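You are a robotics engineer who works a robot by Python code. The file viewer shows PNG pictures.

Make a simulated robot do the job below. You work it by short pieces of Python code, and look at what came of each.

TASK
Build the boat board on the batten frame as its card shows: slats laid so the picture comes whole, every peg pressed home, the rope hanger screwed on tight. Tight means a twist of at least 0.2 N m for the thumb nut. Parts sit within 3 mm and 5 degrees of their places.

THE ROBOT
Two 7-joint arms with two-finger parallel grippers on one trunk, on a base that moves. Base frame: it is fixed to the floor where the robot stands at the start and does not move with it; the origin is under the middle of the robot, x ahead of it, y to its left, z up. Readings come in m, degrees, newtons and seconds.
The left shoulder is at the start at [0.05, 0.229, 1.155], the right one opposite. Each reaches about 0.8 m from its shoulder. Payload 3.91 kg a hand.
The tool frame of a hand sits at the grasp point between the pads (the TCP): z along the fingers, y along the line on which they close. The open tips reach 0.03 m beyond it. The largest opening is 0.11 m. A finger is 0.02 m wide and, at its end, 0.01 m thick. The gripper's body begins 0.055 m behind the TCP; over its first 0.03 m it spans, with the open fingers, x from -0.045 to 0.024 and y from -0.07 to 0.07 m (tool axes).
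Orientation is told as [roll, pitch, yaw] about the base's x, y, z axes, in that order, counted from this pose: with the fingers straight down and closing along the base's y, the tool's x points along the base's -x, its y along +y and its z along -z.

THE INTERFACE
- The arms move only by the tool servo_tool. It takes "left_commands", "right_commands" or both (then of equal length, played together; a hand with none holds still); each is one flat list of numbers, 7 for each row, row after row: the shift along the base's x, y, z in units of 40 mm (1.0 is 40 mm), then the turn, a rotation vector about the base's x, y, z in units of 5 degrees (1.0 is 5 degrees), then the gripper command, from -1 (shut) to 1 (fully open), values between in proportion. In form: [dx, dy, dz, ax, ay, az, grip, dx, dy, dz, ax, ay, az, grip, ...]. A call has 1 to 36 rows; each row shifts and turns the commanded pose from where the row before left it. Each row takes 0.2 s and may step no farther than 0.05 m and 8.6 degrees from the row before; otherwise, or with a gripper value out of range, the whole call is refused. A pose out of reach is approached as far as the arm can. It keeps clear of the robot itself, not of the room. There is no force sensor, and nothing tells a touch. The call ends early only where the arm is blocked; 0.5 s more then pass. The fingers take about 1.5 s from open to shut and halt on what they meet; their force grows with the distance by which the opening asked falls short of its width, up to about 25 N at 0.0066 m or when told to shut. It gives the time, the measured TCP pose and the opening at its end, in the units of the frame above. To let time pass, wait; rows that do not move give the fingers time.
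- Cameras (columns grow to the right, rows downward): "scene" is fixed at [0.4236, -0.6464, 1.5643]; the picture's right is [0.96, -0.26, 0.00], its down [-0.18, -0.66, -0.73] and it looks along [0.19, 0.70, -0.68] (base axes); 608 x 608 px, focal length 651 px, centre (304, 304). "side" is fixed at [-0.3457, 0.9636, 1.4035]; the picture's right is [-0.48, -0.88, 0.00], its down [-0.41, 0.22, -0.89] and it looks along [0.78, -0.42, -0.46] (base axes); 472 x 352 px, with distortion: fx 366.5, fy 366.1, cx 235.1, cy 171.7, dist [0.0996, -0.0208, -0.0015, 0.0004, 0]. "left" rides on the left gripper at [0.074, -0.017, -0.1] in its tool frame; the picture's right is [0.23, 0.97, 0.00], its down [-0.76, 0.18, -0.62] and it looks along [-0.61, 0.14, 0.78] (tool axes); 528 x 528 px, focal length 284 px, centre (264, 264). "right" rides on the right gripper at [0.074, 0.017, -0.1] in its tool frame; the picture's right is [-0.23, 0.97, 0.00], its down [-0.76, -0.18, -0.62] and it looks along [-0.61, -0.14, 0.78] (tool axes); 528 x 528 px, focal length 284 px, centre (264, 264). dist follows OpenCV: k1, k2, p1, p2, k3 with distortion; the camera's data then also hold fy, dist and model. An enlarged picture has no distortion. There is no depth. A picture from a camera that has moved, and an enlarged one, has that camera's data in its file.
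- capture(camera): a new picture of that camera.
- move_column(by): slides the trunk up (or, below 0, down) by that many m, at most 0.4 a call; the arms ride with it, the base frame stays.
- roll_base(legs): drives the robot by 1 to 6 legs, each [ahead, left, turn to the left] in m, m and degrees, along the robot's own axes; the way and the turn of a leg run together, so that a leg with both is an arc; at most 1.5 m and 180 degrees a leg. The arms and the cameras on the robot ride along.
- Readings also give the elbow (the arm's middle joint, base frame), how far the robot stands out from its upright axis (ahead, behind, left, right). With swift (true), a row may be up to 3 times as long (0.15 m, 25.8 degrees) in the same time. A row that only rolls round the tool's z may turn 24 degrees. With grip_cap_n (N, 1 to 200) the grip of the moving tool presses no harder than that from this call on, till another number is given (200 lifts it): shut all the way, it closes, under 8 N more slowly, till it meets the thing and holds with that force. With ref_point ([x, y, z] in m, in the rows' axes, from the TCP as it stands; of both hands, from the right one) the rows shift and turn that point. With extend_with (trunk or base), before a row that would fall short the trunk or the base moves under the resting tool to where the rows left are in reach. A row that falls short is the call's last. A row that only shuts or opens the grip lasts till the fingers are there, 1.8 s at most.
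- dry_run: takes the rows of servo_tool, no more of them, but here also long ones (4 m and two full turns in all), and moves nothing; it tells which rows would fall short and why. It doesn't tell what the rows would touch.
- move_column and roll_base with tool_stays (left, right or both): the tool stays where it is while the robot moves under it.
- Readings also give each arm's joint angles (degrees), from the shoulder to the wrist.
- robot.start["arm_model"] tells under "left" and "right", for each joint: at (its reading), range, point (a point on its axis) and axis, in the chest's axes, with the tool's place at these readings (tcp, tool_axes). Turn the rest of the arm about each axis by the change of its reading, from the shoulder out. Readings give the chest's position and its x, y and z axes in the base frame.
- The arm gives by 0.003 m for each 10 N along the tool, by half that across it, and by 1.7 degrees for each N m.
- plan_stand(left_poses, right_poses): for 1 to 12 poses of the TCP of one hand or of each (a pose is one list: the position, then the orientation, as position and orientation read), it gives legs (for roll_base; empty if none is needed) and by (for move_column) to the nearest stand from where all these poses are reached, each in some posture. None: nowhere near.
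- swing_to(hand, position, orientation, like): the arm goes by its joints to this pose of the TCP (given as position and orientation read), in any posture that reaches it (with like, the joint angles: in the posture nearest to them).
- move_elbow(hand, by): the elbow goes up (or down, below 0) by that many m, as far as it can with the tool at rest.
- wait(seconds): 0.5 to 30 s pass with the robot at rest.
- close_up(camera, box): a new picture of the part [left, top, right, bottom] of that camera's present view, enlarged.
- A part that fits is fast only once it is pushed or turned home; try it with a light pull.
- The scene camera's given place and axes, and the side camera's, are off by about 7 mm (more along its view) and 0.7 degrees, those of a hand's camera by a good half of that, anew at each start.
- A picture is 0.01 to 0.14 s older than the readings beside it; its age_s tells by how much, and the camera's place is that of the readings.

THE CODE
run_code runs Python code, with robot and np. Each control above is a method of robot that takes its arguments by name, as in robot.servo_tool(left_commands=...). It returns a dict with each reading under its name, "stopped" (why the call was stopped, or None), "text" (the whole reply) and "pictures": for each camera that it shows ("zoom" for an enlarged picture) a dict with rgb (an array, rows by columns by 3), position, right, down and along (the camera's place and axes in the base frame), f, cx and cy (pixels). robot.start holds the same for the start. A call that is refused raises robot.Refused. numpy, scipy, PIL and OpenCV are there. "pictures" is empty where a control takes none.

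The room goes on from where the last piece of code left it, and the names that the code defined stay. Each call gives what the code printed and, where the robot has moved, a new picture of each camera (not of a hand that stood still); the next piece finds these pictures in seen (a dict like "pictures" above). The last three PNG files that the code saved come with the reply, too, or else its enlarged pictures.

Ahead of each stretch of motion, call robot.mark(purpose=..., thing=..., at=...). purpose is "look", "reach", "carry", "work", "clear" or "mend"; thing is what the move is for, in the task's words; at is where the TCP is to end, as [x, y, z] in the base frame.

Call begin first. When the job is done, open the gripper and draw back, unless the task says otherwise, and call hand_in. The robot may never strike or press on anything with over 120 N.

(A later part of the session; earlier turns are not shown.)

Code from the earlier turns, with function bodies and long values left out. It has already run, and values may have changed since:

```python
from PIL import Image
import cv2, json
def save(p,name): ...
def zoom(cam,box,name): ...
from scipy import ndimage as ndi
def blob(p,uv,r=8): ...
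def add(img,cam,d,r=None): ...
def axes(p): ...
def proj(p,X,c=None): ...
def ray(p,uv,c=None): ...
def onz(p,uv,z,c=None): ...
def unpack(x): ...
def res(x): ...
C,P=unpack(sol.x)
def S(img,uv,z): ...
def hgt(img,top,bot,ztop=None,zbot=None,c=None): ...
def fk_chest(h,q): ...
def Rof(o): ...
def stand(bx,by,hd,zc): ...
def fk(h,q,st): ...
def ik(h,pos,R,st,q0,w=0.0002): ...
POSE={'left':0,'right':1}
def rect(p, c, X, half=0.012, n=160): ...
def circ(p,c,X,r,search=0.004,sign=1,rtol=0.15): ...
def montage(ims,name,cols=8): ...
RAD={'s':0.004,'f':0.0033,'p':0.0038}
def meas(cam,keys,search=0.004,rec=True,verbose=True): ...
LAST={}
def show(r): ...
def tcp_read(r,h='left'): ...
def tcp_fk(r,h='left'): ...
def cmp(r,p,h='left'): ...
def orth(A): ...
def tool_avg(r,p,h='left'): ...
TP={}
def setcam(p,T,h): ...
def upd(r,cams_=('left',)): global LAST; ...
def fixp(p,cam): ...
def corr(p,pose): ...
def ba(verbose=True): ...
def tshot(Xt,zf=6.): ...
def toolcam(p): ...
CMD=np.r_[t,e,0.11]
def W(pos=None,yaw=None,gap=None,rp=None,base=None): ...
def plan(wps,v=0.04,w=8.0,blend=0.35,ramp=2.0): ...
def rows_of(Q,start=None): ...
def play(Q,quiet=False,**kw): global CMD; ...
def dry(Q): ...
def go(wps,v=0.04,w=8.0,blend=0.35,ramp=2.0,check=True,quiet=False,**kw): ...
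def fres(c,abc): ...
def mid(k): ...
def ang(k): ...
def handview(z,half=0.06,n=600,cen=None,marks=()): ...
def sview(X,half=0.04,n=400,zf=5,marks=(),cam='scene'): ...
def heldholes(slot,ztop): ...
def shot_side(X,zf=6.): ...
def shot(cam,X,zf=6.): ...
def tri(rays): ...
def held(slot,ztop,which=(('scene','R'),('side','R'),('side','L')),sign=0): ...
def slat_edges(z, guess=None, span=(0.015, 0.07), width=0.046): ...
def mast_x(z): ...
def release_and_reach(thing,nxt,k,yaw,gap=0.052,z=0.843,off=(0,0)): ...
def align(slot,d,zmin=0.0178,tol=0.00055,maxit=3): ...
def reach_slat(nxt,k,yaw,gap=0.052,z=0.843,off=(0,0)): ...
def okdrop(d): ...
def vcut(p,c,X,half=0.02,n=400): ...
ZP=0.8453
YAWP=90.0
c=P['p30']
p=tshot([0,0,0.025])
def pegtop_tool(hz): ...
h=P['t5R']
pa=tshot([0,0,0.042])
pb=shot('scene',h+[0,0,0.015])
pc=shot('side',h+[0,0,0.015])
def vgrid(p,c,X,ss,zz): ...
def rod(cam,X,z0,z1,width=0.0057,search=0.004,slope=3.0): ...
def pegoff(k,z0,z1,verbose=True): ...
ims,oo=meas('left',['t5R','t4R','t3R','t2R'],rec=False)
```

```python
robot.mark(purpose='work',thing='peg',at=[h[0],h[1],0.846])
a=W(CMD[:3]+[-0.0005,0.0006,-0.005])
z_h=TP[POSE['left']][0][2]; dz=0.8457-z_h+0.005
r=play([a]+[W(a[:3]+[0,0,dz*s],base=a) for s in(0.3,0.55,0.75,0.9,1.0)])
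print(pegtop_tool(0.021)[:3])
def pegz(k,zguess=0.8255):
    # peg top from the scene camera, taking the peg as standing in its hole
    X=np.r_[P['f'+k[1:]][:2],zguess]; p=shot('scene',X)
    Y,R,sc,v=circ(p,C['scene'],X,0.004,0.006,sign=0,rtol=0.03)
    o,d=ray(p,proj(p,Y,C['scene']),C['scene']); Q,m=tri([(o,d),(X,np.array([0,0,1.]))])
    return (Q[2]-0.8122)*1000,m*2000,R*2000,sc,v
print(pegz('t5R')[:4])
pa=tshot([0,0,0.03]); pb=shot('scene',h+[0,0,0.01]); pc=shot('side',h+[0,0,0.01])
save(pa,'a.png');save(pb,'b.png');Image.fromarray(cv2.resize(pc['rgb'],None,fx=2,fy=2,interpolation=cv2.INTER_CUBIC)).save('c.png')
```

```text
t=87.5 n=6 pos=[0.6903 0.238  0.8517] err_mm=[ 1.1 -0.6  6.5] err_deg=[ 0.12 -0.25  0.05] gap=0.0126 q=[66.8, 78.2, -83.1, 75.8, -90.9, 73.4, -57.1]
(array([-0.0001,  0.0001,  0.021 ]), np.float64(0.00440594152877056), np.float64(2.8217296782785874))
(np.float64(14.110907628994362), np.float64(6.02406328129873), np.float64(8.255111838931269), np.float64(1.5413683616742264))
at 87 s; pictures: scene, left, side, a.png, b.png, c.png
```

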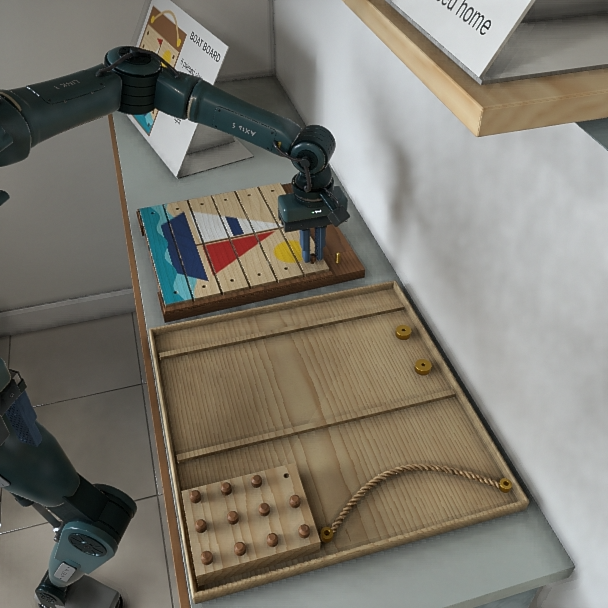

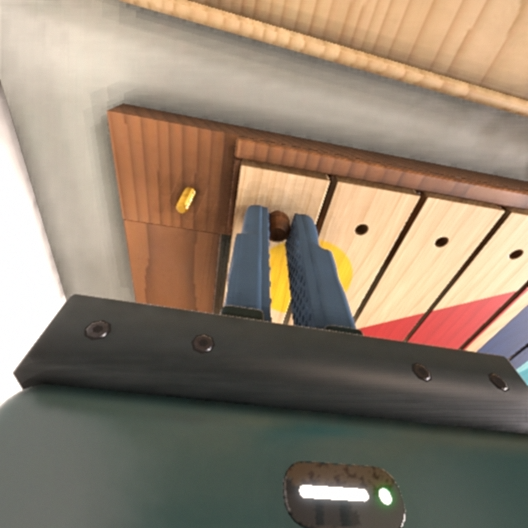

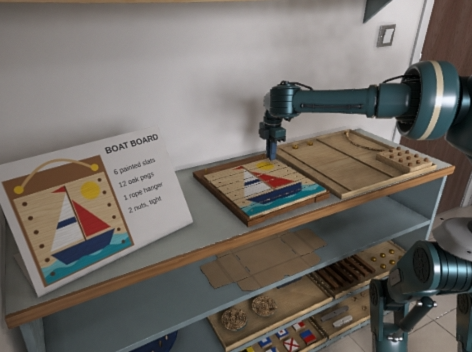

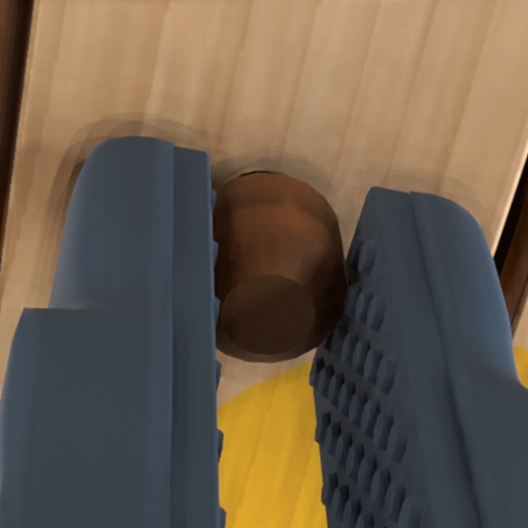

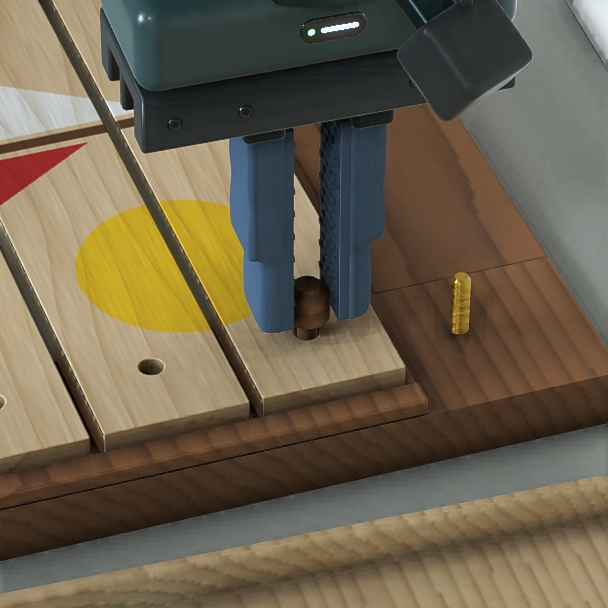

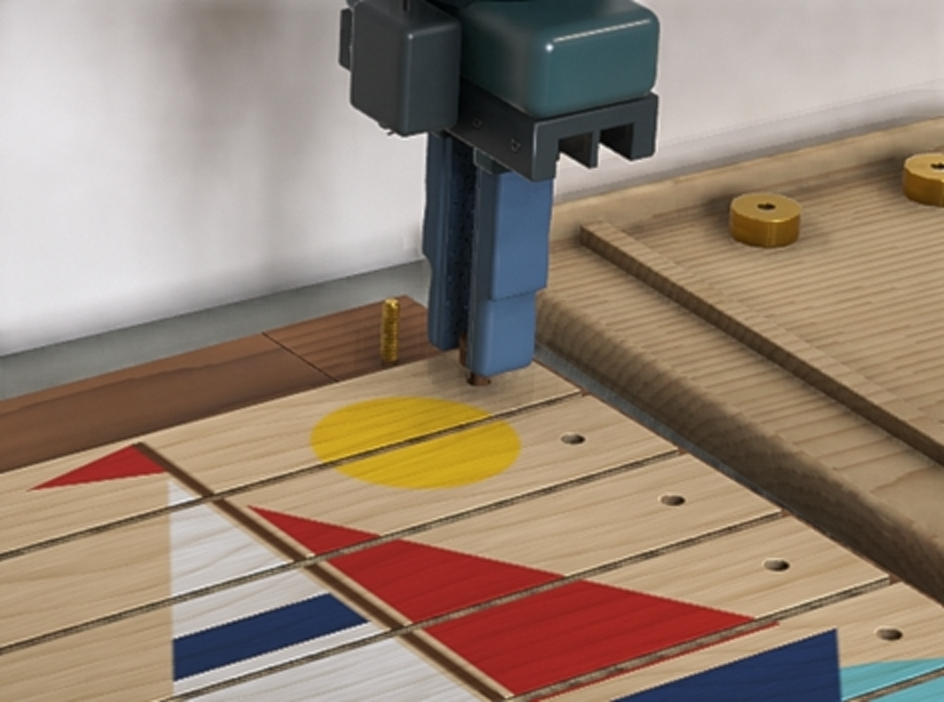

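```python
r=play([W(CMD[:3]+[0,0,-0.002]),W(CMD[:3]+[0,0,-0.004])])
print(pegtop_tool(0.021)[:3])
pb=shot('scene',h+[0,0,0.01]); save(pb,'b.png')
```

```text
t=88.2 n=2 pos=[0.6909 0.2385 0.8463] err_mm=[ 1.7 -0.1  5.1] err_deg=[-0.04 -0.23  0.02] gap=0.0126 q=[66.2, 77.9, -83.2, 75.2, -90.6, 72.6, -57.4]
(array([ 0.0005, -0.0001,  0.021 ]), np.float64(0.004024128459639145), np.float64(2.4333704938018967))
at 88 s; pictures: scene, left, side, b.png
```

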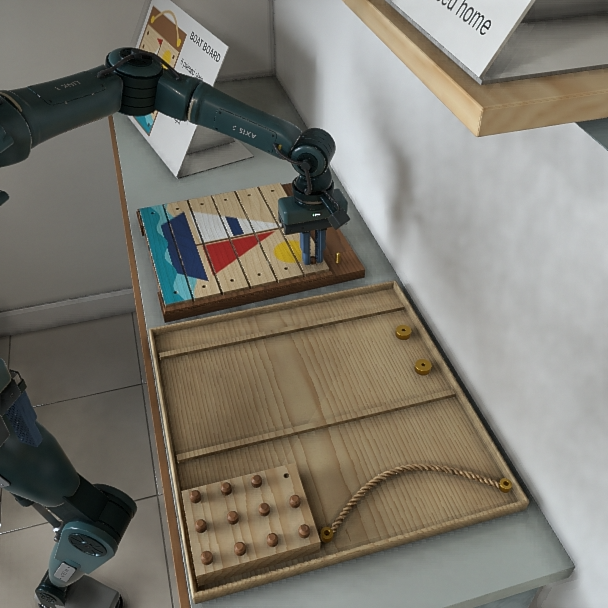

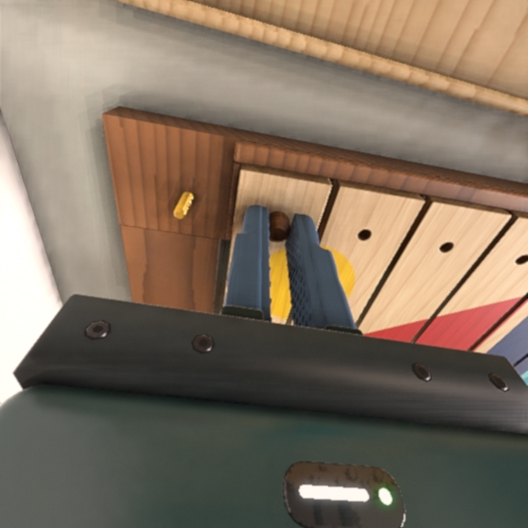

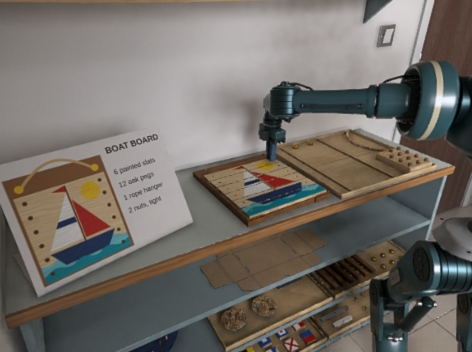

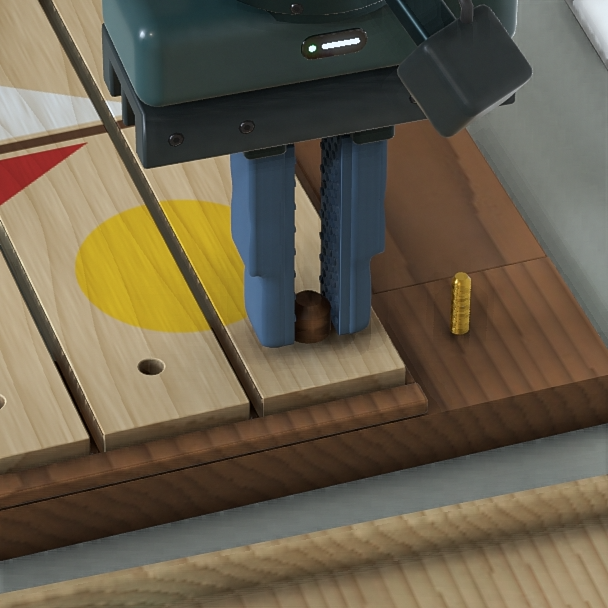

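```python
r=play([W(CMD[:3]+[0,0,-0.003])])
zb=TP[POSE['left']][0][2]; print(pegtop_tool(0.021)[:3])
pa=shot('scene',h+[0,0,0.01])
r=play([W(np.r_[CMD[:2],zb-0.002]),W(np.r_[CMD[:2],zb+0.0025])])
print(pegtop_tool(0.021)[:3])
pb=shot('scene',h+[0,0,0.01]); montage([pa['rgb'][200:420,200:420].repeat(2,0).repeat(2,1),pb['rgb'][200:420,200:420].repeat(2,0).repeat(2,1)],'b')
```

```text
t=88.7 n=1 pos=[0.69   0.2383 0.8448] err_mm=[ 0.8 -0.3  6.6] err_deg=[ 0.01 -0.22  0.05] gap=0.0126 q=[66.0, 77.8, -83.3, 75.2, -90.7, 72.4, -57.3]
(array([ 0.0005, -0.0001,  0.021 ]), np.float64(0.004017101617493211), np.float64(2.290573365642837))
t=89.4 n=2 pos=[0.6904 0.2392 0.8452] err_mm=[ 1.2  0.7 -2.2] err_deg=[ 0.03 -0.04 -0.12] gap=0.0123 q=[66.1, 78.1, -83.1, 75.6, -90.7, 72.7, -57.3]
(array([-0.0001,  0.0001,  0.021 ]), np.float64(0.004418399687480516), np.float64(2.6320392237922383))
at 89 s; pictures: scene, side, b.png
```

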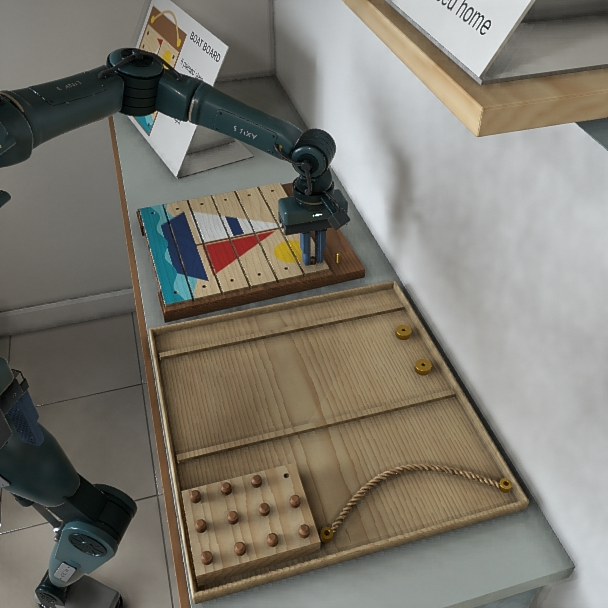

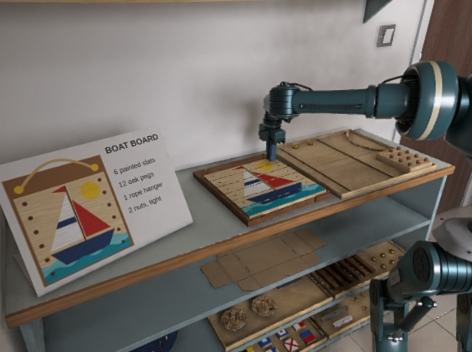

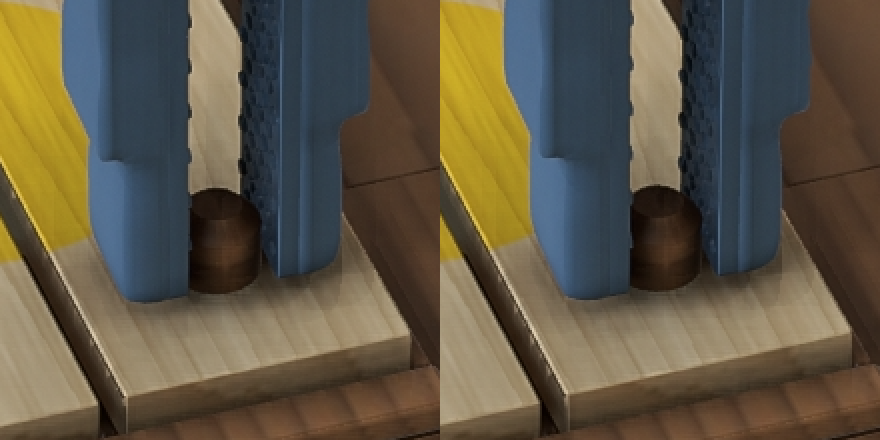

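```python
def to_peg(k,off=(0,-0.0007)):
    robot.mark(purpose='clear',thing='peg',at=[CMD[0],CMD[1],0.88])
    play([W(gap=0.028)],quiet=True)
    c=P[k][:2]+off
    robot.mark(purpose='reach',thing='peg',at=[c[0],c[1],ZP])
    return go([W(CMD[:3]+[0,0,0.042]),W([c[0],c[1],0.89],YAWP,0.028),W([c[0],c[1],ZP],YAWP,0.028)],blend=0.4,v=0.045)
def pegtri(k,zguess=0.8242):
    X=np.r_[P['f'+k[1:]][:2],zguess]; p=shot('scene',X)
    Y,R,sc,v=circ(p,C['scene'],X,0.004,0.003,sign=0,rtol=0.01)
    o,d=ray(p,proj(p,Y,C['scene']),C['scene']); Q,m=tri([(o,d),(X,np.array([0,0,1.]))])
    return round((Q[2]-0.8122)*1000,2),round(m*2000,2),round(R*2000,1),round(sc,1),v
r=to_peg('p20')
print(pegtop_tool(TP[POSE['left']][0][2]-0.8253)[:3])
o=pegtri('t5R'); print(o[:4])
pc=shot('side',h+[0,0,0.01]); pb=shot('scene',h+[0,0,0.01])
montage([cv2.resize(o[4],(400,400)),vcut(pc,C['side'],np.r_[P['f5R'][:2],0.8182]),vcut(pb,C['scene'],np.r_[P['f5R'][:2],0.8182])],'m')
```

```text
t=93.4 n=14 pos=[ 0.4891 -0.1784  0.8476] err_mm=[-0.7 -0.2  2.3] err_deg=[ 0.07 -0.1  -0.08] gap=0.0283 q=[74.2, 27.1, -88.4, 86.3, -103.8, 83.6, 5.2]
(array([-0.0013, -0.0006,  0.0223]), np.float64(0.003955596564895256), np.float64(1.7861808387510556))
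(np.float64(12.9), np.float64(0.75), np.float64(7.9), np.float64(2.9))
at 93 s; pictures: scene, left, side, m.png
```

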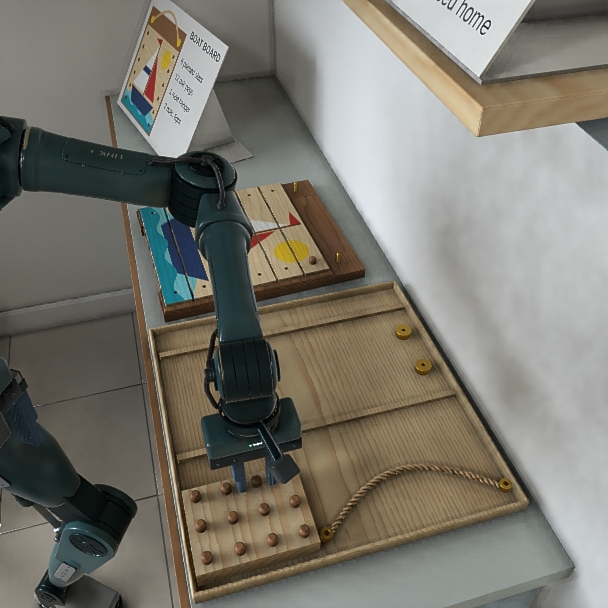

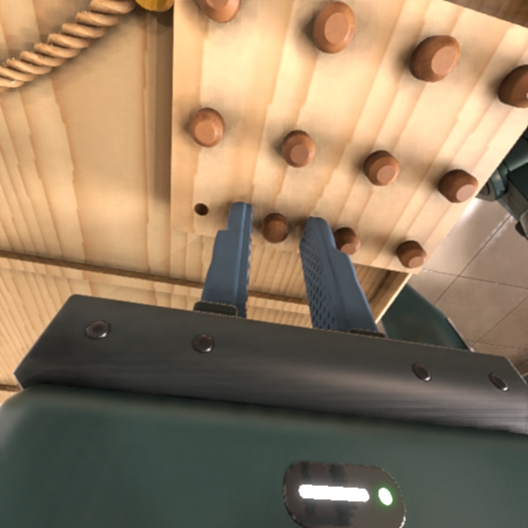

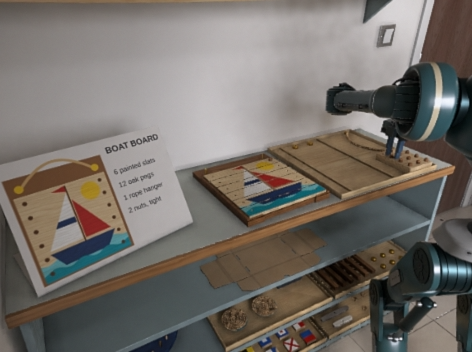

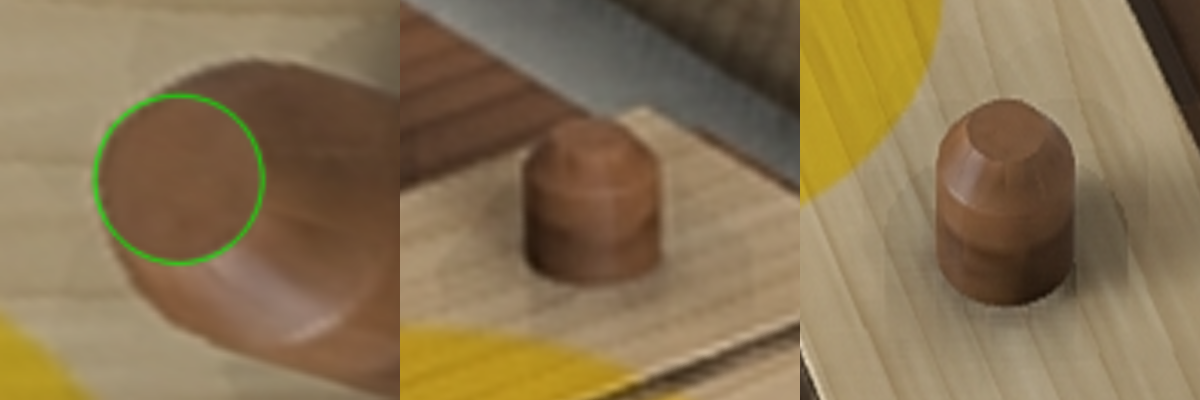

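```python
CMD[:3]+=[0,0,0.0015]
def grip_peg(adj=None):
    if adj is not None: play([W(CMD[:3]+adj,gap=0.022),W(CMD[:3]+adj,gap=0.0)],quiet=True); r=LAST
    else: r=play([W(gap=0.0)],quiet=True)
    assert 0.011<r['left_finger_gap']<0.0145,r['left_finger_gap']
    hz=TP[POSE['left']][0][2]-0.8253
    q=pegtop_tool(hz); print('gripped: gap',r['left_finger_gap'],'top in tool mm',np.round(q[0]*1000,1),round(q[1]*2000,1))
    return hz,q[0]
def carry_peg(k,hz,qx=0.0,off=(0,0),v=0.045):
    h=np.r_[P['f'+k[1:]][:2]*0.6+P[k][:2]*0.4]+off+np.array([0,qx])
    zh=0.8122+0.005+0.034+hz
    robot.mark(purpose='carry',thing='peg',at=[h[0],h[1],0.8242+hz])
    return go([W(CMD[:3]+[0,0,0.034]),W(CMD[:3]+[0,0,0.06]),W([h[0],h[1],0.903],YAWP),W([h[0],h[1],zh],YAWP)],blend=0.45,v=v)
hz,q=grip_peg([0.0005,0.001,-0.002])
r=carry_peg('t4R',hz,q[0],off=(-0.0005,0.0003))
d,o,ims=pegoff('t4R',0.009,0.02); montage(ims,'a')
```

```text
gripped: gap 0.0127 top in tool mm [-0.2 -0.3 19.1] 8.0
t=97.3 n=14 pos=[0.6386 0.2364 0.8695] err_mm=[-0.7  1.  -0.8] err_deg=[ 0.06 -0.09 -0.09] gap=0.0127 q=[68.1, 87.0, -84.2, 92.3, -91.9, 73.9, -49.2]
t4R shank off mm [-0.94  1.19] tilt [0.6 0.5] [(np.float64(-1.2), np.float64(0.5), 5.8, np.float64(6.75)), (np.float64(-0.4), np.float64(-0.8), 5.8, np.float64(5.67))]
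at 97 s; pictures: scene, left, side, a.png
```

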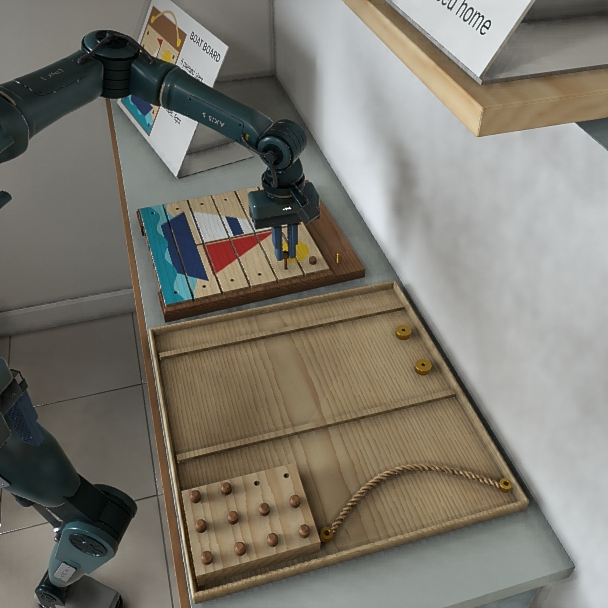

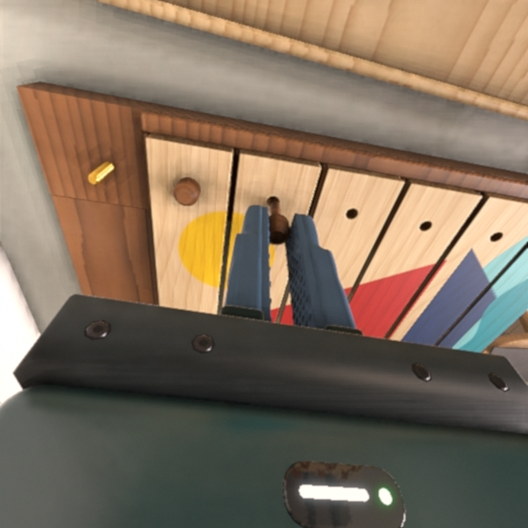

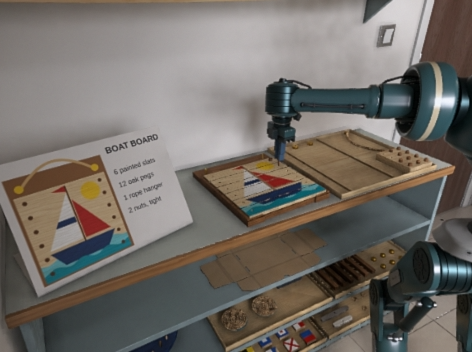

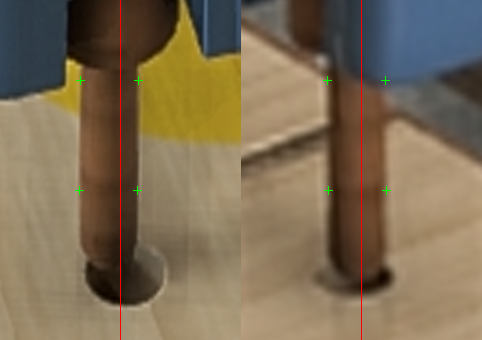

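```python
def headlow(k,d=np.zeros(2),zr=(-0.003,0.036),cam='scene'):
    # height of the head's underside over the slat, from the lower outline of the head in a fixed camera
    X=np.r_[P['f'+k[1:]][:2]+d,0.8122]; p=shot(cam,X+[0,0,np.mean(zr)])
    o,dd=ray(p,proj(p,X,C[cam]),C[cam]); te=-dd[2]/np.hypot(dd[0],dd[1])
    ss=np.arange(-0.010,0.01001,0.0001); zz=np.arange(zr[1]+0.004,zr[0]-0.009,-0.0001)
    im,u=vgrid(p,C[cam],X,ss,zz); L=np.log(im.astype(float).mean(2)+15)
    g=ndi.gaussian_filter(L,(2,1.5),order=(1,0))
    hs=np.arange(zr[0],zr[1],0.0001); sv=np.linspace(-0.0055,0.0055,23)
    sc=[np.mean(np.sqrt(np.clip(ndi.map_coordinates(g,[(zz[0]-(hh-te*np.sqrt(0.007**2-sv**2)))/0.0001,(sv+0.01)/0.0001],order=1),0,None))) for hh in hs]
    hh=hs[int(np.argmax(sc))]
    for s_ in sv[::2]: im[int(round((zz[0]-(hh-te*np.sqrt(0.007**2-s_**2)))/0.0001)),int(round((s_+0.01)/0.0001))]=(0,255,0)
    return round(hh*1000,1),round(max(sc),3),im
print(headlow('t4R',d)[:2],'first peg',headlow('t5R',np.array([0.0007,0.0003]),(-0.003,0.01))[:2])
def press(k,d,hb,over=0.010):
    robot.mark(purpose='work',thing='peg',at=[CMD[0]-d[0],CMD[1]-d[1],CMD[2]-hb])
    a=W(CMD[:3]+[-d[0]*0.8,-d[1]*0.8,-0.0005]); T=hb+over-0.0005
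    zs_=[0.004,0.009,0.014,0.019,0.024,0.029,0.033]; zs_=[z for z in zs_ if z<T-0.001]+[T]
    return play([a]+[W(a[:3]+[0,0,-z],base=a) for z in zs_])
r=press('t4R',d,0.0261)
hl=headlow('t4R',zr=(-0.003,0.012)); print(hl[:2]); print(pegtop_tool(hz)[:2])
pb=shot('scene',P['t4R']+[0.02,0,0.01]); save(pb,'b.png'); montage([hl[2],headlow('t5R',zr=(-0.003,0.012))[2]],'a')
```

```text
(np.float64(26.1), np.float64(0.232)) first peg (np.float64(0.7), np.float64(0.311))
t=99.2 n=9 pos=[0.6405 0.2343 0.8418] err_mm=[ 0.4 -0.1  7.6] err_deg=[ 0.07 -0.22  0.05] gap=0.0128 q=[65.2, 84.8, -85.6, 89.8, -92.4, 69.6, -49.1]
(np.float64(0.2), np.float64(0.236))
(array([-0.0015,  0.0001,  0.0191]), np.float64(0.004087032806918116))
at 99 s; pictures: scene, left, side, b.png, a.png
```

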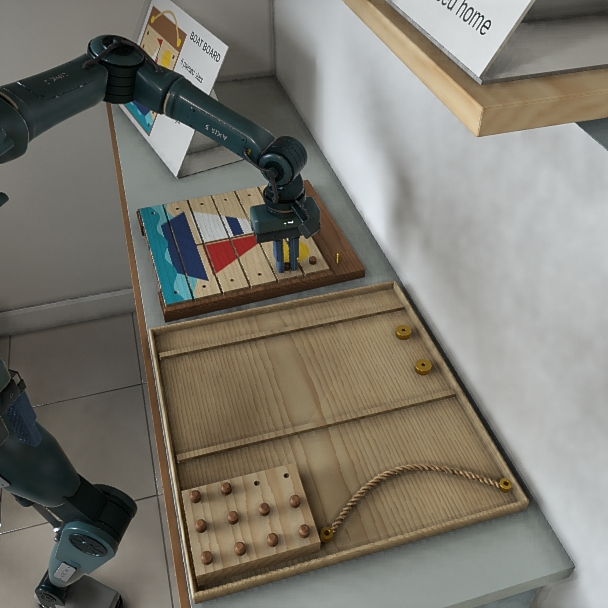

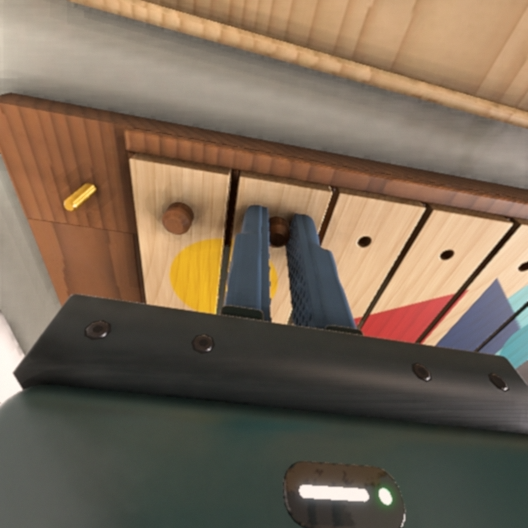

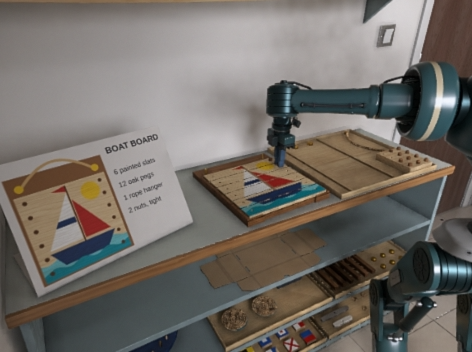

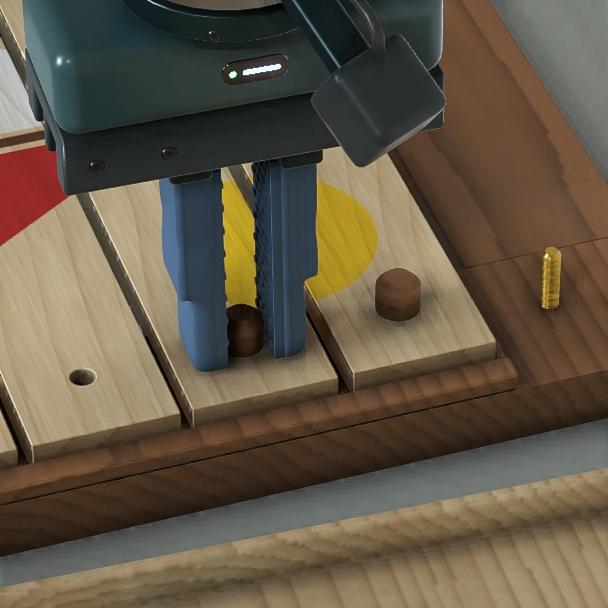

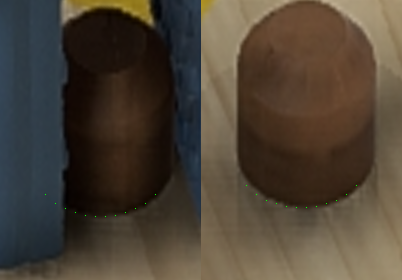

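```python
def pull(k,up=0.002):
    zb=TP[POSE['left']][0][2]; e=0.0
    r=play([W(np.r_[CMD[:2],zb-0.002]),W(np.r_[CMD[:2],zb+up])])
    hl=headlow(k,zr=(-0.003,0.012)); print(k,'after pull',hl[:2]); return hl[0]
CMD[2]+=-0.0004
pull('t4R')
r=to_peg('p10',off=(0,0))
print(pegtop_tool(TP[POSE['left']][0][2]-0.8253)[:3])
def pegstate(k):
    X=np.r_[P['f'+k[1:]][:2],0.8122]
    o=[rod(c,X,0.002,0.006,width=0.0138,search=0.002,slope=0) for c in('scene','side')]
    d=np.linalg.solve(np.array([x[4][:2] for x in o]),[x[0] for x in o])
    a=headlow(k,d,(-0.003,0.012)); b=headlow(k,d,(-0.003,0.012),'side')
    print(k,'off',np.round(d*1000,2),'w',[x[2] for x in o],'gap scene',a[:2],'side',b[:2]); return [a[2],b[2]]
montage(pegstate('t5R')+pegstate('t4R'),'a')
```

```text
t=99.9 n=2 pos=[0.6404 0.2345 0.8421] err_mm=[ 0.3  0.  -1.7] err_deg=[ 0.11 -0.05 -0.02] gap=0.0127 q=[65.2, 85.1, -85.4, 90.3, -92.5, 70.0, -48.9]
t4R after pull (np.float64(0.1), np.float64(0.229))
t=104.0 n=14 pos=[ 0.4509 -0.1779  0.8453] err_mm=[ 1.1 -0.4 -0. ] err_deg=[ 0.18 -0.05 -0.02] gap=0.0287 q=[73.5, 26.3, -89.8, 92.2, -105.1, 83.8, 12.2]
(array([-0.0016,  0.0024,  0.02  ]), np.float64(0.004211047873964331), np.float64(1.8251097259994613))
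t5R off [0.59 0.38] w [13.9, 13.9] gap scene (np.float64(0.6), np.float64(0.309)) side (np.float64(0.5), np.float64(0.192))
t4R off [0.48 0.08] w [13.9, 13.9] gap scene (np.float64(0.4), np.float64(0.344)) side (np.float64(0.5), np.float64(0.237))
at 104 s; pictures: scene, left, side, a.png
```

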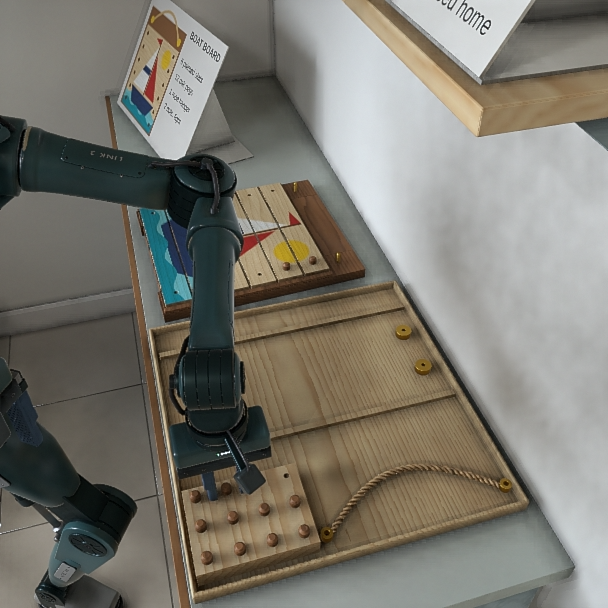

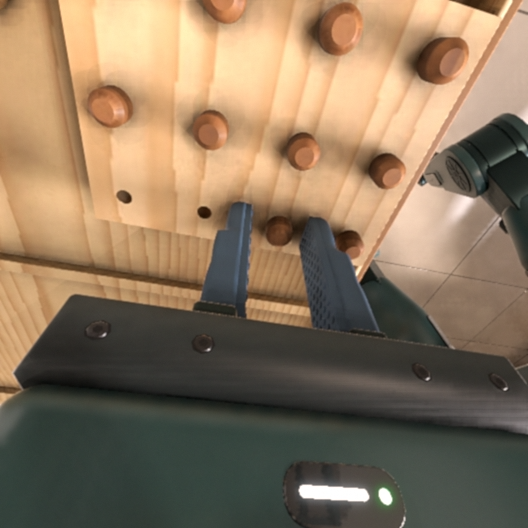

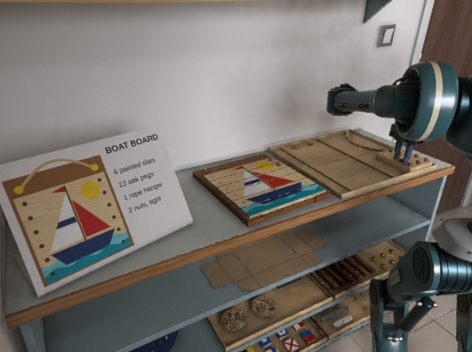

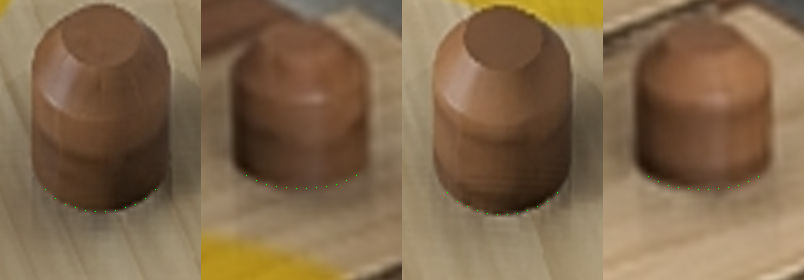

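```python
FO=np.array([0.0003,0.0001])
def fit_peg(pk,k):
    t=TP[POSE['left']][0]; e=t-np.r_[P[pk][:2]+[-0.0003,0.0007],ZP+0.0003]
    adj=np.where(np.abs(e)>[0.0008,0.0015,0.001],-0.8*e,0); print('at peg, off mm',np.round(e*1000,1))
    hz,q=grip_peg(adj if np.any(adj) else None)
    qx=float(np.clip(TP[POSE['left']][0][1]-P[pk][1]-0.0007,-0.002,0.002))
    h=P['f'+k[1:]][:2]*0.6+P[k][:2]*0.4+FO+[0,qx]; zh=0.8122+0.0295+0.012+hz
    robot.mark(purpose='carry',thing='peg',at=[h[0],h[1],0.8242+hz])
    go([W(CMD[:3]+[0,0,0.034]),W(CMD[:3]+[0,0,0.06]),W([h[0],h[1],0.903],YAWP),W([h[0],h[1],zh],YAWP)],blend=0.45,v=0.045)
    return seat_peg(k,hz,h)
def seat_peg(k,hz,h):
    d,o,ims=pegoff(k,0.010,0.020); d=d-FO*0.5
    hl=headlow(k,d,(0.022,0.036)); print('head underside',hl[:2])
    montage(ims,'a')
    pred=TP[POSE['left']][0][:2]-h
    assert min(o[0][3],o[1][3])>2.5 and np.abs(d-pred).max()<0.0017 and np.abs(d).max()<0.003,(d,pred)
    assert abs(hl[0]/1000-(TP[POSE['left']][0][2]-hz-0.012-0.8122))<0.003
    press(k,d,hl[0]/1000,0.009)
    g=headlow(k,FO,zr=(-0.003,0.014)); print('gap',g[:2]); Image.fromarray(g[2]).save('b.png')
    assert g[0]<0.9
    g2=pull(k); assert g2<1.1
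    return g2
fit_peg('p10','t3R')
r=to_peg('p00',off=(0,0))
montage(pegstate('t3R'),'m')
```

```text
at peg, off mm [ 1.4 -1.1 -0.3]
gripped: gap 0.0125 top in tool mm [-0.9 -0.2 19.4] 8.0
t=107.8 n=14 pos=[0.5907 0.2332 0.8724] err_mm=[ 0.6  1.5 -0.7] err_deg=[ 0.14 -0.04 -0.05] gap=0.0125 q=[66.5, 93.2, -84.7, 104.7, -93.6, 72.2, -42.4]
t3R shank off mm [1.2  0.96] tilt [ 0. -0.] [(np.float64(1.0), np.float64(0.0), 5.8, np.float64(7.0)), (np.float64(-1.5), np.float64(0.0), 5.8, np.float64(5.67))]
head underside (np.float64(28.9), np.float64(0.233))
t=109.9 n=9 pos=[0.5903 0.2312 0.8418] err_mm=[1.  0.3 6.6] err_deg=[ 0.19 -0.35  0.08] gap=0.0126 q=[63.3, 91.0, -86.8, 102.8, -95.4, 67.0, -41.5]
gap (np.float64(-0.3), np.float64(0.231))
t=110.5 n=2 pos=[0.5911 0.2311 0.8421] err_mm=[ 1.8  0.2 -1.7] err_deg=[ 0.16  0.01 -0.07] gap=0.0125 q=[63.4, 91.2, -86.5, 103.0, -95.1, 67.5, -41.7]
t3R after pull (np.float64(-0.3), np.float64(0.195))
t=114.4 n=14 pos=[ 0.4096 -0.1753  0.8452] err_mm=[-0.2  2.2 -0.1] err_deg=[ 0.15  0.02 -0.  ] gap=0.0285 q=[73.1, 25.3, -90.7, 98.8, -106.3, 84.8, 19.8]
t3R off [0.56 0.01] w [13.7, 13.9] gap scene (np.float64(0.6), np.float64(0.313)) side (np.float64(0.6), np.float64(0.233))
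at 114 s; pictures: scene, left, side, a.png, b.png, m.png
```

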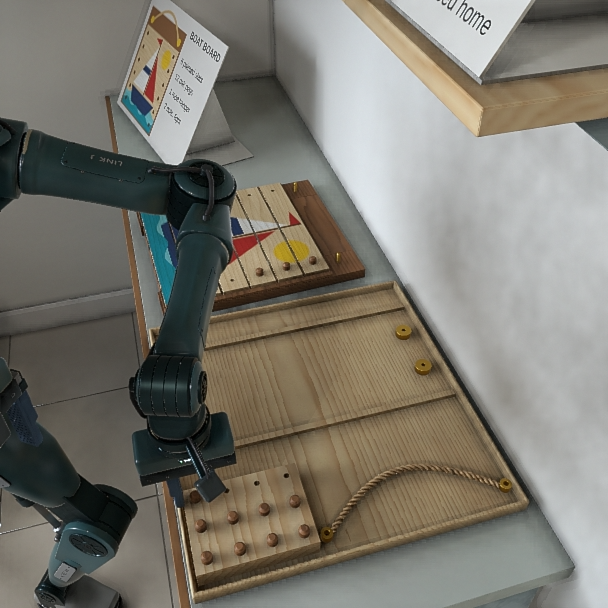

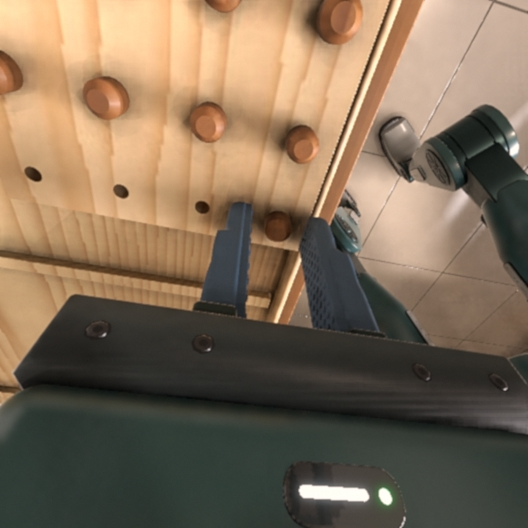

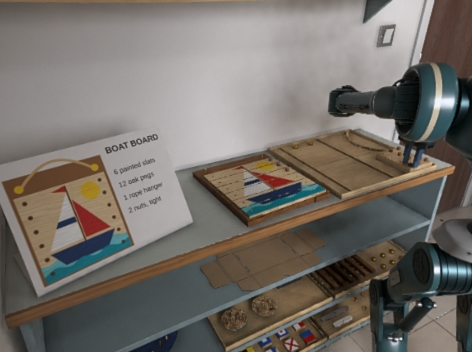

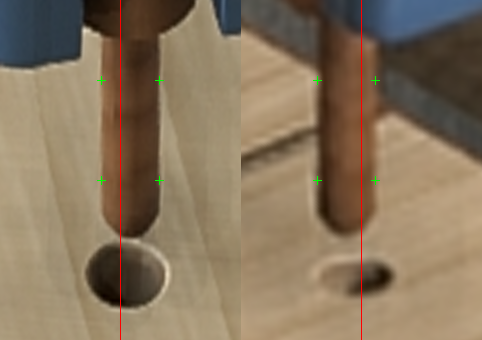

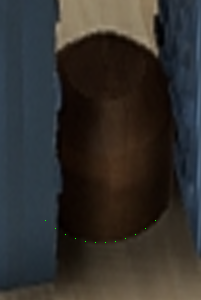

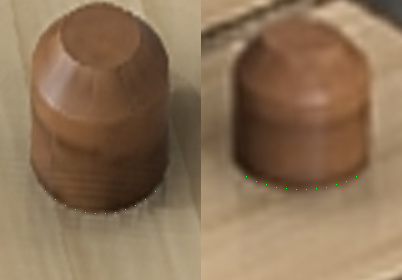

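```python
FO=np.array([0.0005,0.0001]); ZP=0.8458
def seat_peg(k,hz,h):
    d,o,ims=pegoff(k,0.010,0.020)
    hl=headlow(k,d,(0.022,0.036)); print('head underside',hl[:2]); d=d-FO
    montage(ims,'a')
    pred=TP[POSE['left']][0][:2]-h
    assert min(o[0][3],o[1][3])>2.5 and np.abs(d-pred).max()<0.002 and np.abs(d).max()<0.003,(d,pred)
    assert abs(hl[0]/1000-(TP[POSE['left']][0][2]-hz-0.012-0.8122))<0.003
    press(k,d,hl[0]/1000,0.0085)
    g=headlow(k,FO,zr=(-0.003,0.014)); print('gap',g[:2]); Image.fromarray(g[2]).save('b.png')
    assert g[0]<1.0
    g2=pull(k); assert g2<1.2
    return g2
def pegstate(k):
    X=np.r_[P['f'+k[1:]][:2],0.8122]
    o=[rod(c,X,0.002,0.006,width=0.0138,search=0.002,slope=0) for c in('scene','side')]
    d=np.linalg.solve(np.array([x[4][:2] for x in o]),[x[0] for x in o])
    a=headlow(k,d,(-0.003,0.012)); b=headlow(k,d,(-0.003,0.012),'side')
    print('STATE',k,'off',np.round(d*1000,2),'w',[x[2] for x in o],'gap scene',a[:2],'side',b[:2]); return [a[2],b[2]]
fit_peg('p00','t2R')
r=to_peg('p31',off=(0,-0.0003)); m1=pegstate('t2R')
fit_peg('p31','t1R')
r=to_peg('p21',off=(0,-0.0003))
montage(m1+pegstate('t1R'),'m')
```

```text
at peg, off mm [ 0.1  1.5 -0.9]
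gripped: gap 0.0124 top in tool mm [-1.4  0.3 20.2] 8.8
t=118.3 n=14 pos=[0.5417 0.2304 0.8739] err_mm=[ 1.4  0.2 -0. ] err_deg=[ 0.2   0.05 -0.13] gap=0.0124 q=[66.1, 99.1, -86.3, 116.2, -95.7, 70.7, -36.5]
t2R shank off mm [ 1.9  -0.14] tilt [ 0. -0.] [(np.float64(1.9), np.float64(0.0), 5.8, np.float64(7.02)), (np.float64(-1.1), np.float64(0.0), 5.8, np.float64(6.19))]
head underside (np.float64(30.5), np.float64(0.254))
t=120.4 n=9 pos=[0.5399 0.2306 0.8426] err_mm=[0.8 0.2 7.7] err_deg=[ 0.14 -0.32  0.03] gap=0.0125 q=[62.8, 97.0, -89.2, 114.4, -98.7, 64.8, -35.1]
gap (np.float64(0.2), np.float64(0.251))
t=121.1 n=2 pos=[0.54   0.2313 0.8422] err_mm=[ 0.8  0.9 -2.4] err_deg=[ 0.05 -0.01 -0.03] gap=0.0124 q=[62.8, 97.3, -89.0, 114.8, -98.4, 65.1, -35.2]
t2R after pull (np.float64(0.7), np.float64(0.239))
t=125.1 n=14 pos=[ 0.5292 -0.2182  0.8464] err_mm=[-0.8  1.6  0.6] err_deg=[ 0.11  0.01 -0.04] gap=0.0284 q=[75.1, 18.9, -87.2, 68.3, -102.4, 83.0, -4.8]
STATE t2R off [ 1.07 -0.68] w [14.1, 13.9] gap scene (np.float64(0.7), np.float64(0.045)) side (np.float64(-0.6), np.float64(0.219))
at peg, off mm [-0.5  0.6  0.3]
gripped: gap 0.0125 top in tool mm [ 0.3  0.  21. ] 8.8
t=129.2 n=14 pos=[0.4884 0.2308 0.8733] err_mm=[-1.9  2.  -1.5] err_deg=[ 0.03  0.02 -0.14] gap=0.0125 q=[67.1, 105.4, -90.6, 127.6, -99.4, 68.5, -30.8]
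t1R shank off mm [-1.24  0.82] tilt [ 0. -0.] [(np.float64(-1.3), np.float64(0.0), 6.0, np.float64(5.78)), (np.float64(0.2), np.float64(0.0), 5.8, np.float64(6.27))]
head underside (np.float64(32.4), np.float64(0.101))
Traceback (most recent call last):
  File "code65", line 23, in <module>
    fit_peg('p31','t1R')
    ~~~~~~~^^^^^^^^^^^^^
  File "code64", line 11, in fit_peg
    return seat_peg(k,hz,h)
  File "code65", line 9, in seat_peg
    assert abs(hl[0]/1000-(TP[POSE['left']][0][2]-hz-0.012-0.8122))<0.003
           ^^^^^^^^^^^^^^^^^^^^^^^^^^^^^^^^^^^^^^^^^^^^^^^^^^^^^^^^^^^^^^
AssertionError
at 129 s; pictures: scene, left, side, b.png, a.png
```

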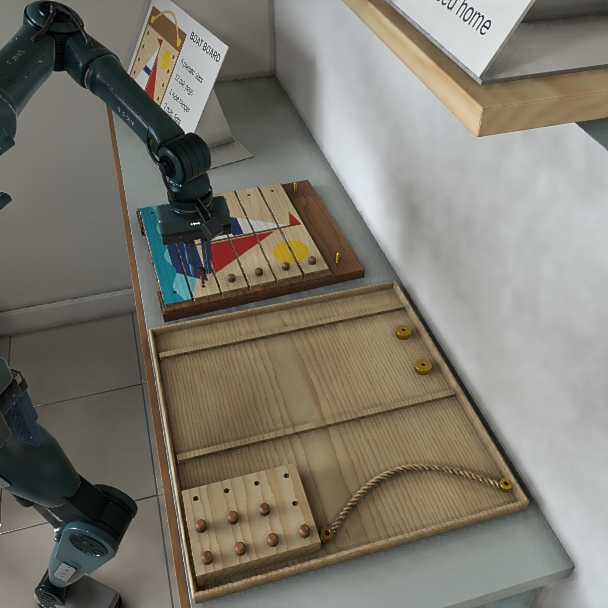

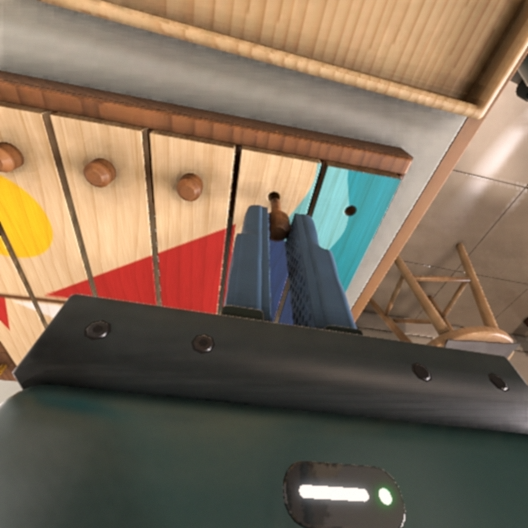

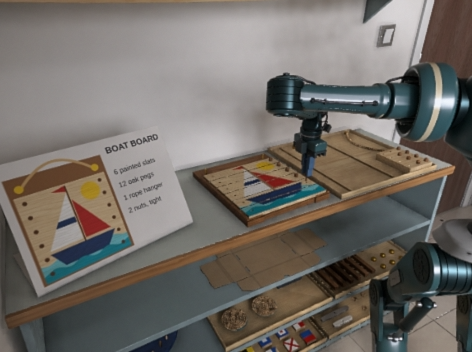

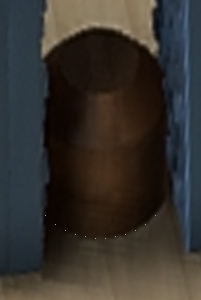

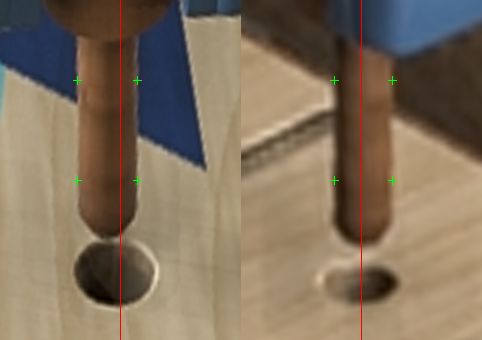

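```python
m1=pegstate('t2R')
def holenow(k):
    X=np.r_[P['f'+k[1:]][:2],0.8122]; p=shot('scene',X); Y,R,sc,v=circ(p,C['scene'],X,0.0038,0.003,sign=0,rtol=0.04)
    return (Y-X)[:2],R,sc
for k in ['t0R','t1R','t0L','t4L','t5L']:
    o=holenow(k); print(k,np.round(o[0]*1000,2),'was',np.round((P[k]-P['f'+k[1:]])[:2]*1000,2),round(o[1]*2000,1),round(o[2],1))
SLO={k:(P[k]-P['f'+k[1:]])[:2] for k in P if k[0]=='t'}
def pegoff(k,z0,z1,verbose=True):
    X=np.r_[P['f'+k[1:]][:2],0.8122]
    o=[rod(c,X,z0,z1) for c in('scene','side')]
    d=np.linalg.solve(np.array([x[4][:2] for x in o]),[x[0] for x in o])
    tl=np.linalg.solve(np.array([x[4][:2] for x in o]),[x[1] for x in o])
    if verbose: print(k,'shank off mm',np.round(d*1000,2),'tilt',np.round(tl,1),'scores',[round(float(x[3]),1) for x in o])
    return d,o,[x[5] for x in o]
def seat_peg(k,hz,h):
    global FO
    d,o,ims=pegoff(k,0.010,0.020); montage(ims,'a')
    hn,R,sc=holenow(k); print('hole',np.round(hn*1000,2),round(R*2000,1),round(sc,1))
    pred=TP[POSE['left']][0][:2]-P['f'+k[1:]][:2]
    assert min(o[0][3],o[1][3])>2.5 and np.abs(d-pred).max()<0.0028,(d,pred)
    assert sc>2.5 and abs(R-0.0038)<0.0003 and np.abs(hn).max()<0.0025
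    FO=hn-0.6*SLO[k]
    hb=TP[POSE['left']][0][2]-hz-0.012-0.8122+0.0005
    hl=headlow(k,d,(hb-0.003,hb+0.003)); print('head underside',hl[:2],'by readings',round(hb*1000,1))
    if hl[1]>0.18: hb=hl[0]/1000
    d=d-FO; assert np.abs(d).max()<0.003
    press(k,d,hb,0.0085)
    g=headlow(k,FO,zr=(-0.003,0.014)); print('gap',g[:2]); Image.fromarray(g[2]).save('b.png')
    assert g[0]<1.0
    g2=pull(k); assert g2<1.2
    return g2
seat_peg('t1R',0.021,None)
r=to_peg('p21',off=(0,-0.0005))
montage(m1+pegstate('t1R'),'m')
```

```text
STATE t2R off [-0.66  0.73] w [13.7, 13.9] gap scene (np.float64(0.3), np.float64(0.32)) side (np.float64(0.5), np.float64(0.24))
t0R [-0.53  1.5 ] was [-0.03  0.49] 7.8 4.5
t1R [-0.6   0.73] was [-0.06 -0.29] 7.9 5.2
t0L [0.18 1.79] was [0.3  0.79] 8.2 3.7
t4L [-0.52  0.85] was [-0.31  0.06] 7.6 4.8
t5L [-0.4   1.07] was [-0.2  0.4] 7.6 4.8
t1R shank off mm [-1.25  0.69] tilt [ 0. -0.] scores [5.8, 6.3]
hole [-0.6   0.73] 7.9 5.2
head underside (np.float64(31.5), np.float64(0.09)) by readings 28.6
t=131.4 n=9 pos=[0.4897 0.2298 0.8425] err_mm=[-1.2  0.8  4.9] err_deg=[ 0.16  0.1  -0.12] gap=0.0126 q=[64.1, 102.1, -93.8, 124.8, -103.0, 63.4, -29.1]
gap (np.float64(-0.3), np.float64(0.266))
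t=131.9 n=2 pos=[0.4902 0.23   0.8422] err_mm=[-0.7  1.1 -2.3] err_deg=[-0.1   0.19 -0.16] gap=0.0125 q=[64.1, 102.4, -93.7, 124.9, -102.7, 63.3, -29.4]
t1R after pull (np.float64(0.7), np.float64(0.249))
t=135.8 n=14 pos=[ 0.4887 -0.218   0.8441] err_mm=[-1.2  1.9 -1.7] err_deg=[ 0.02 -0.13 -0.08] gap=0.0285 q=[75.3, 19.5, -89.5, 76.6, -102.6, 82.6, 3.2]
STATE t1R off [-0.58  0.97] w [13.5, 13.9] gap scene (np.float64(0.3), np.float64(0.306)) side (np.float64(0.7), np.float64(0.194))
at 136 s; pictures: scene, left, side, a.png, b.png, m.png
```

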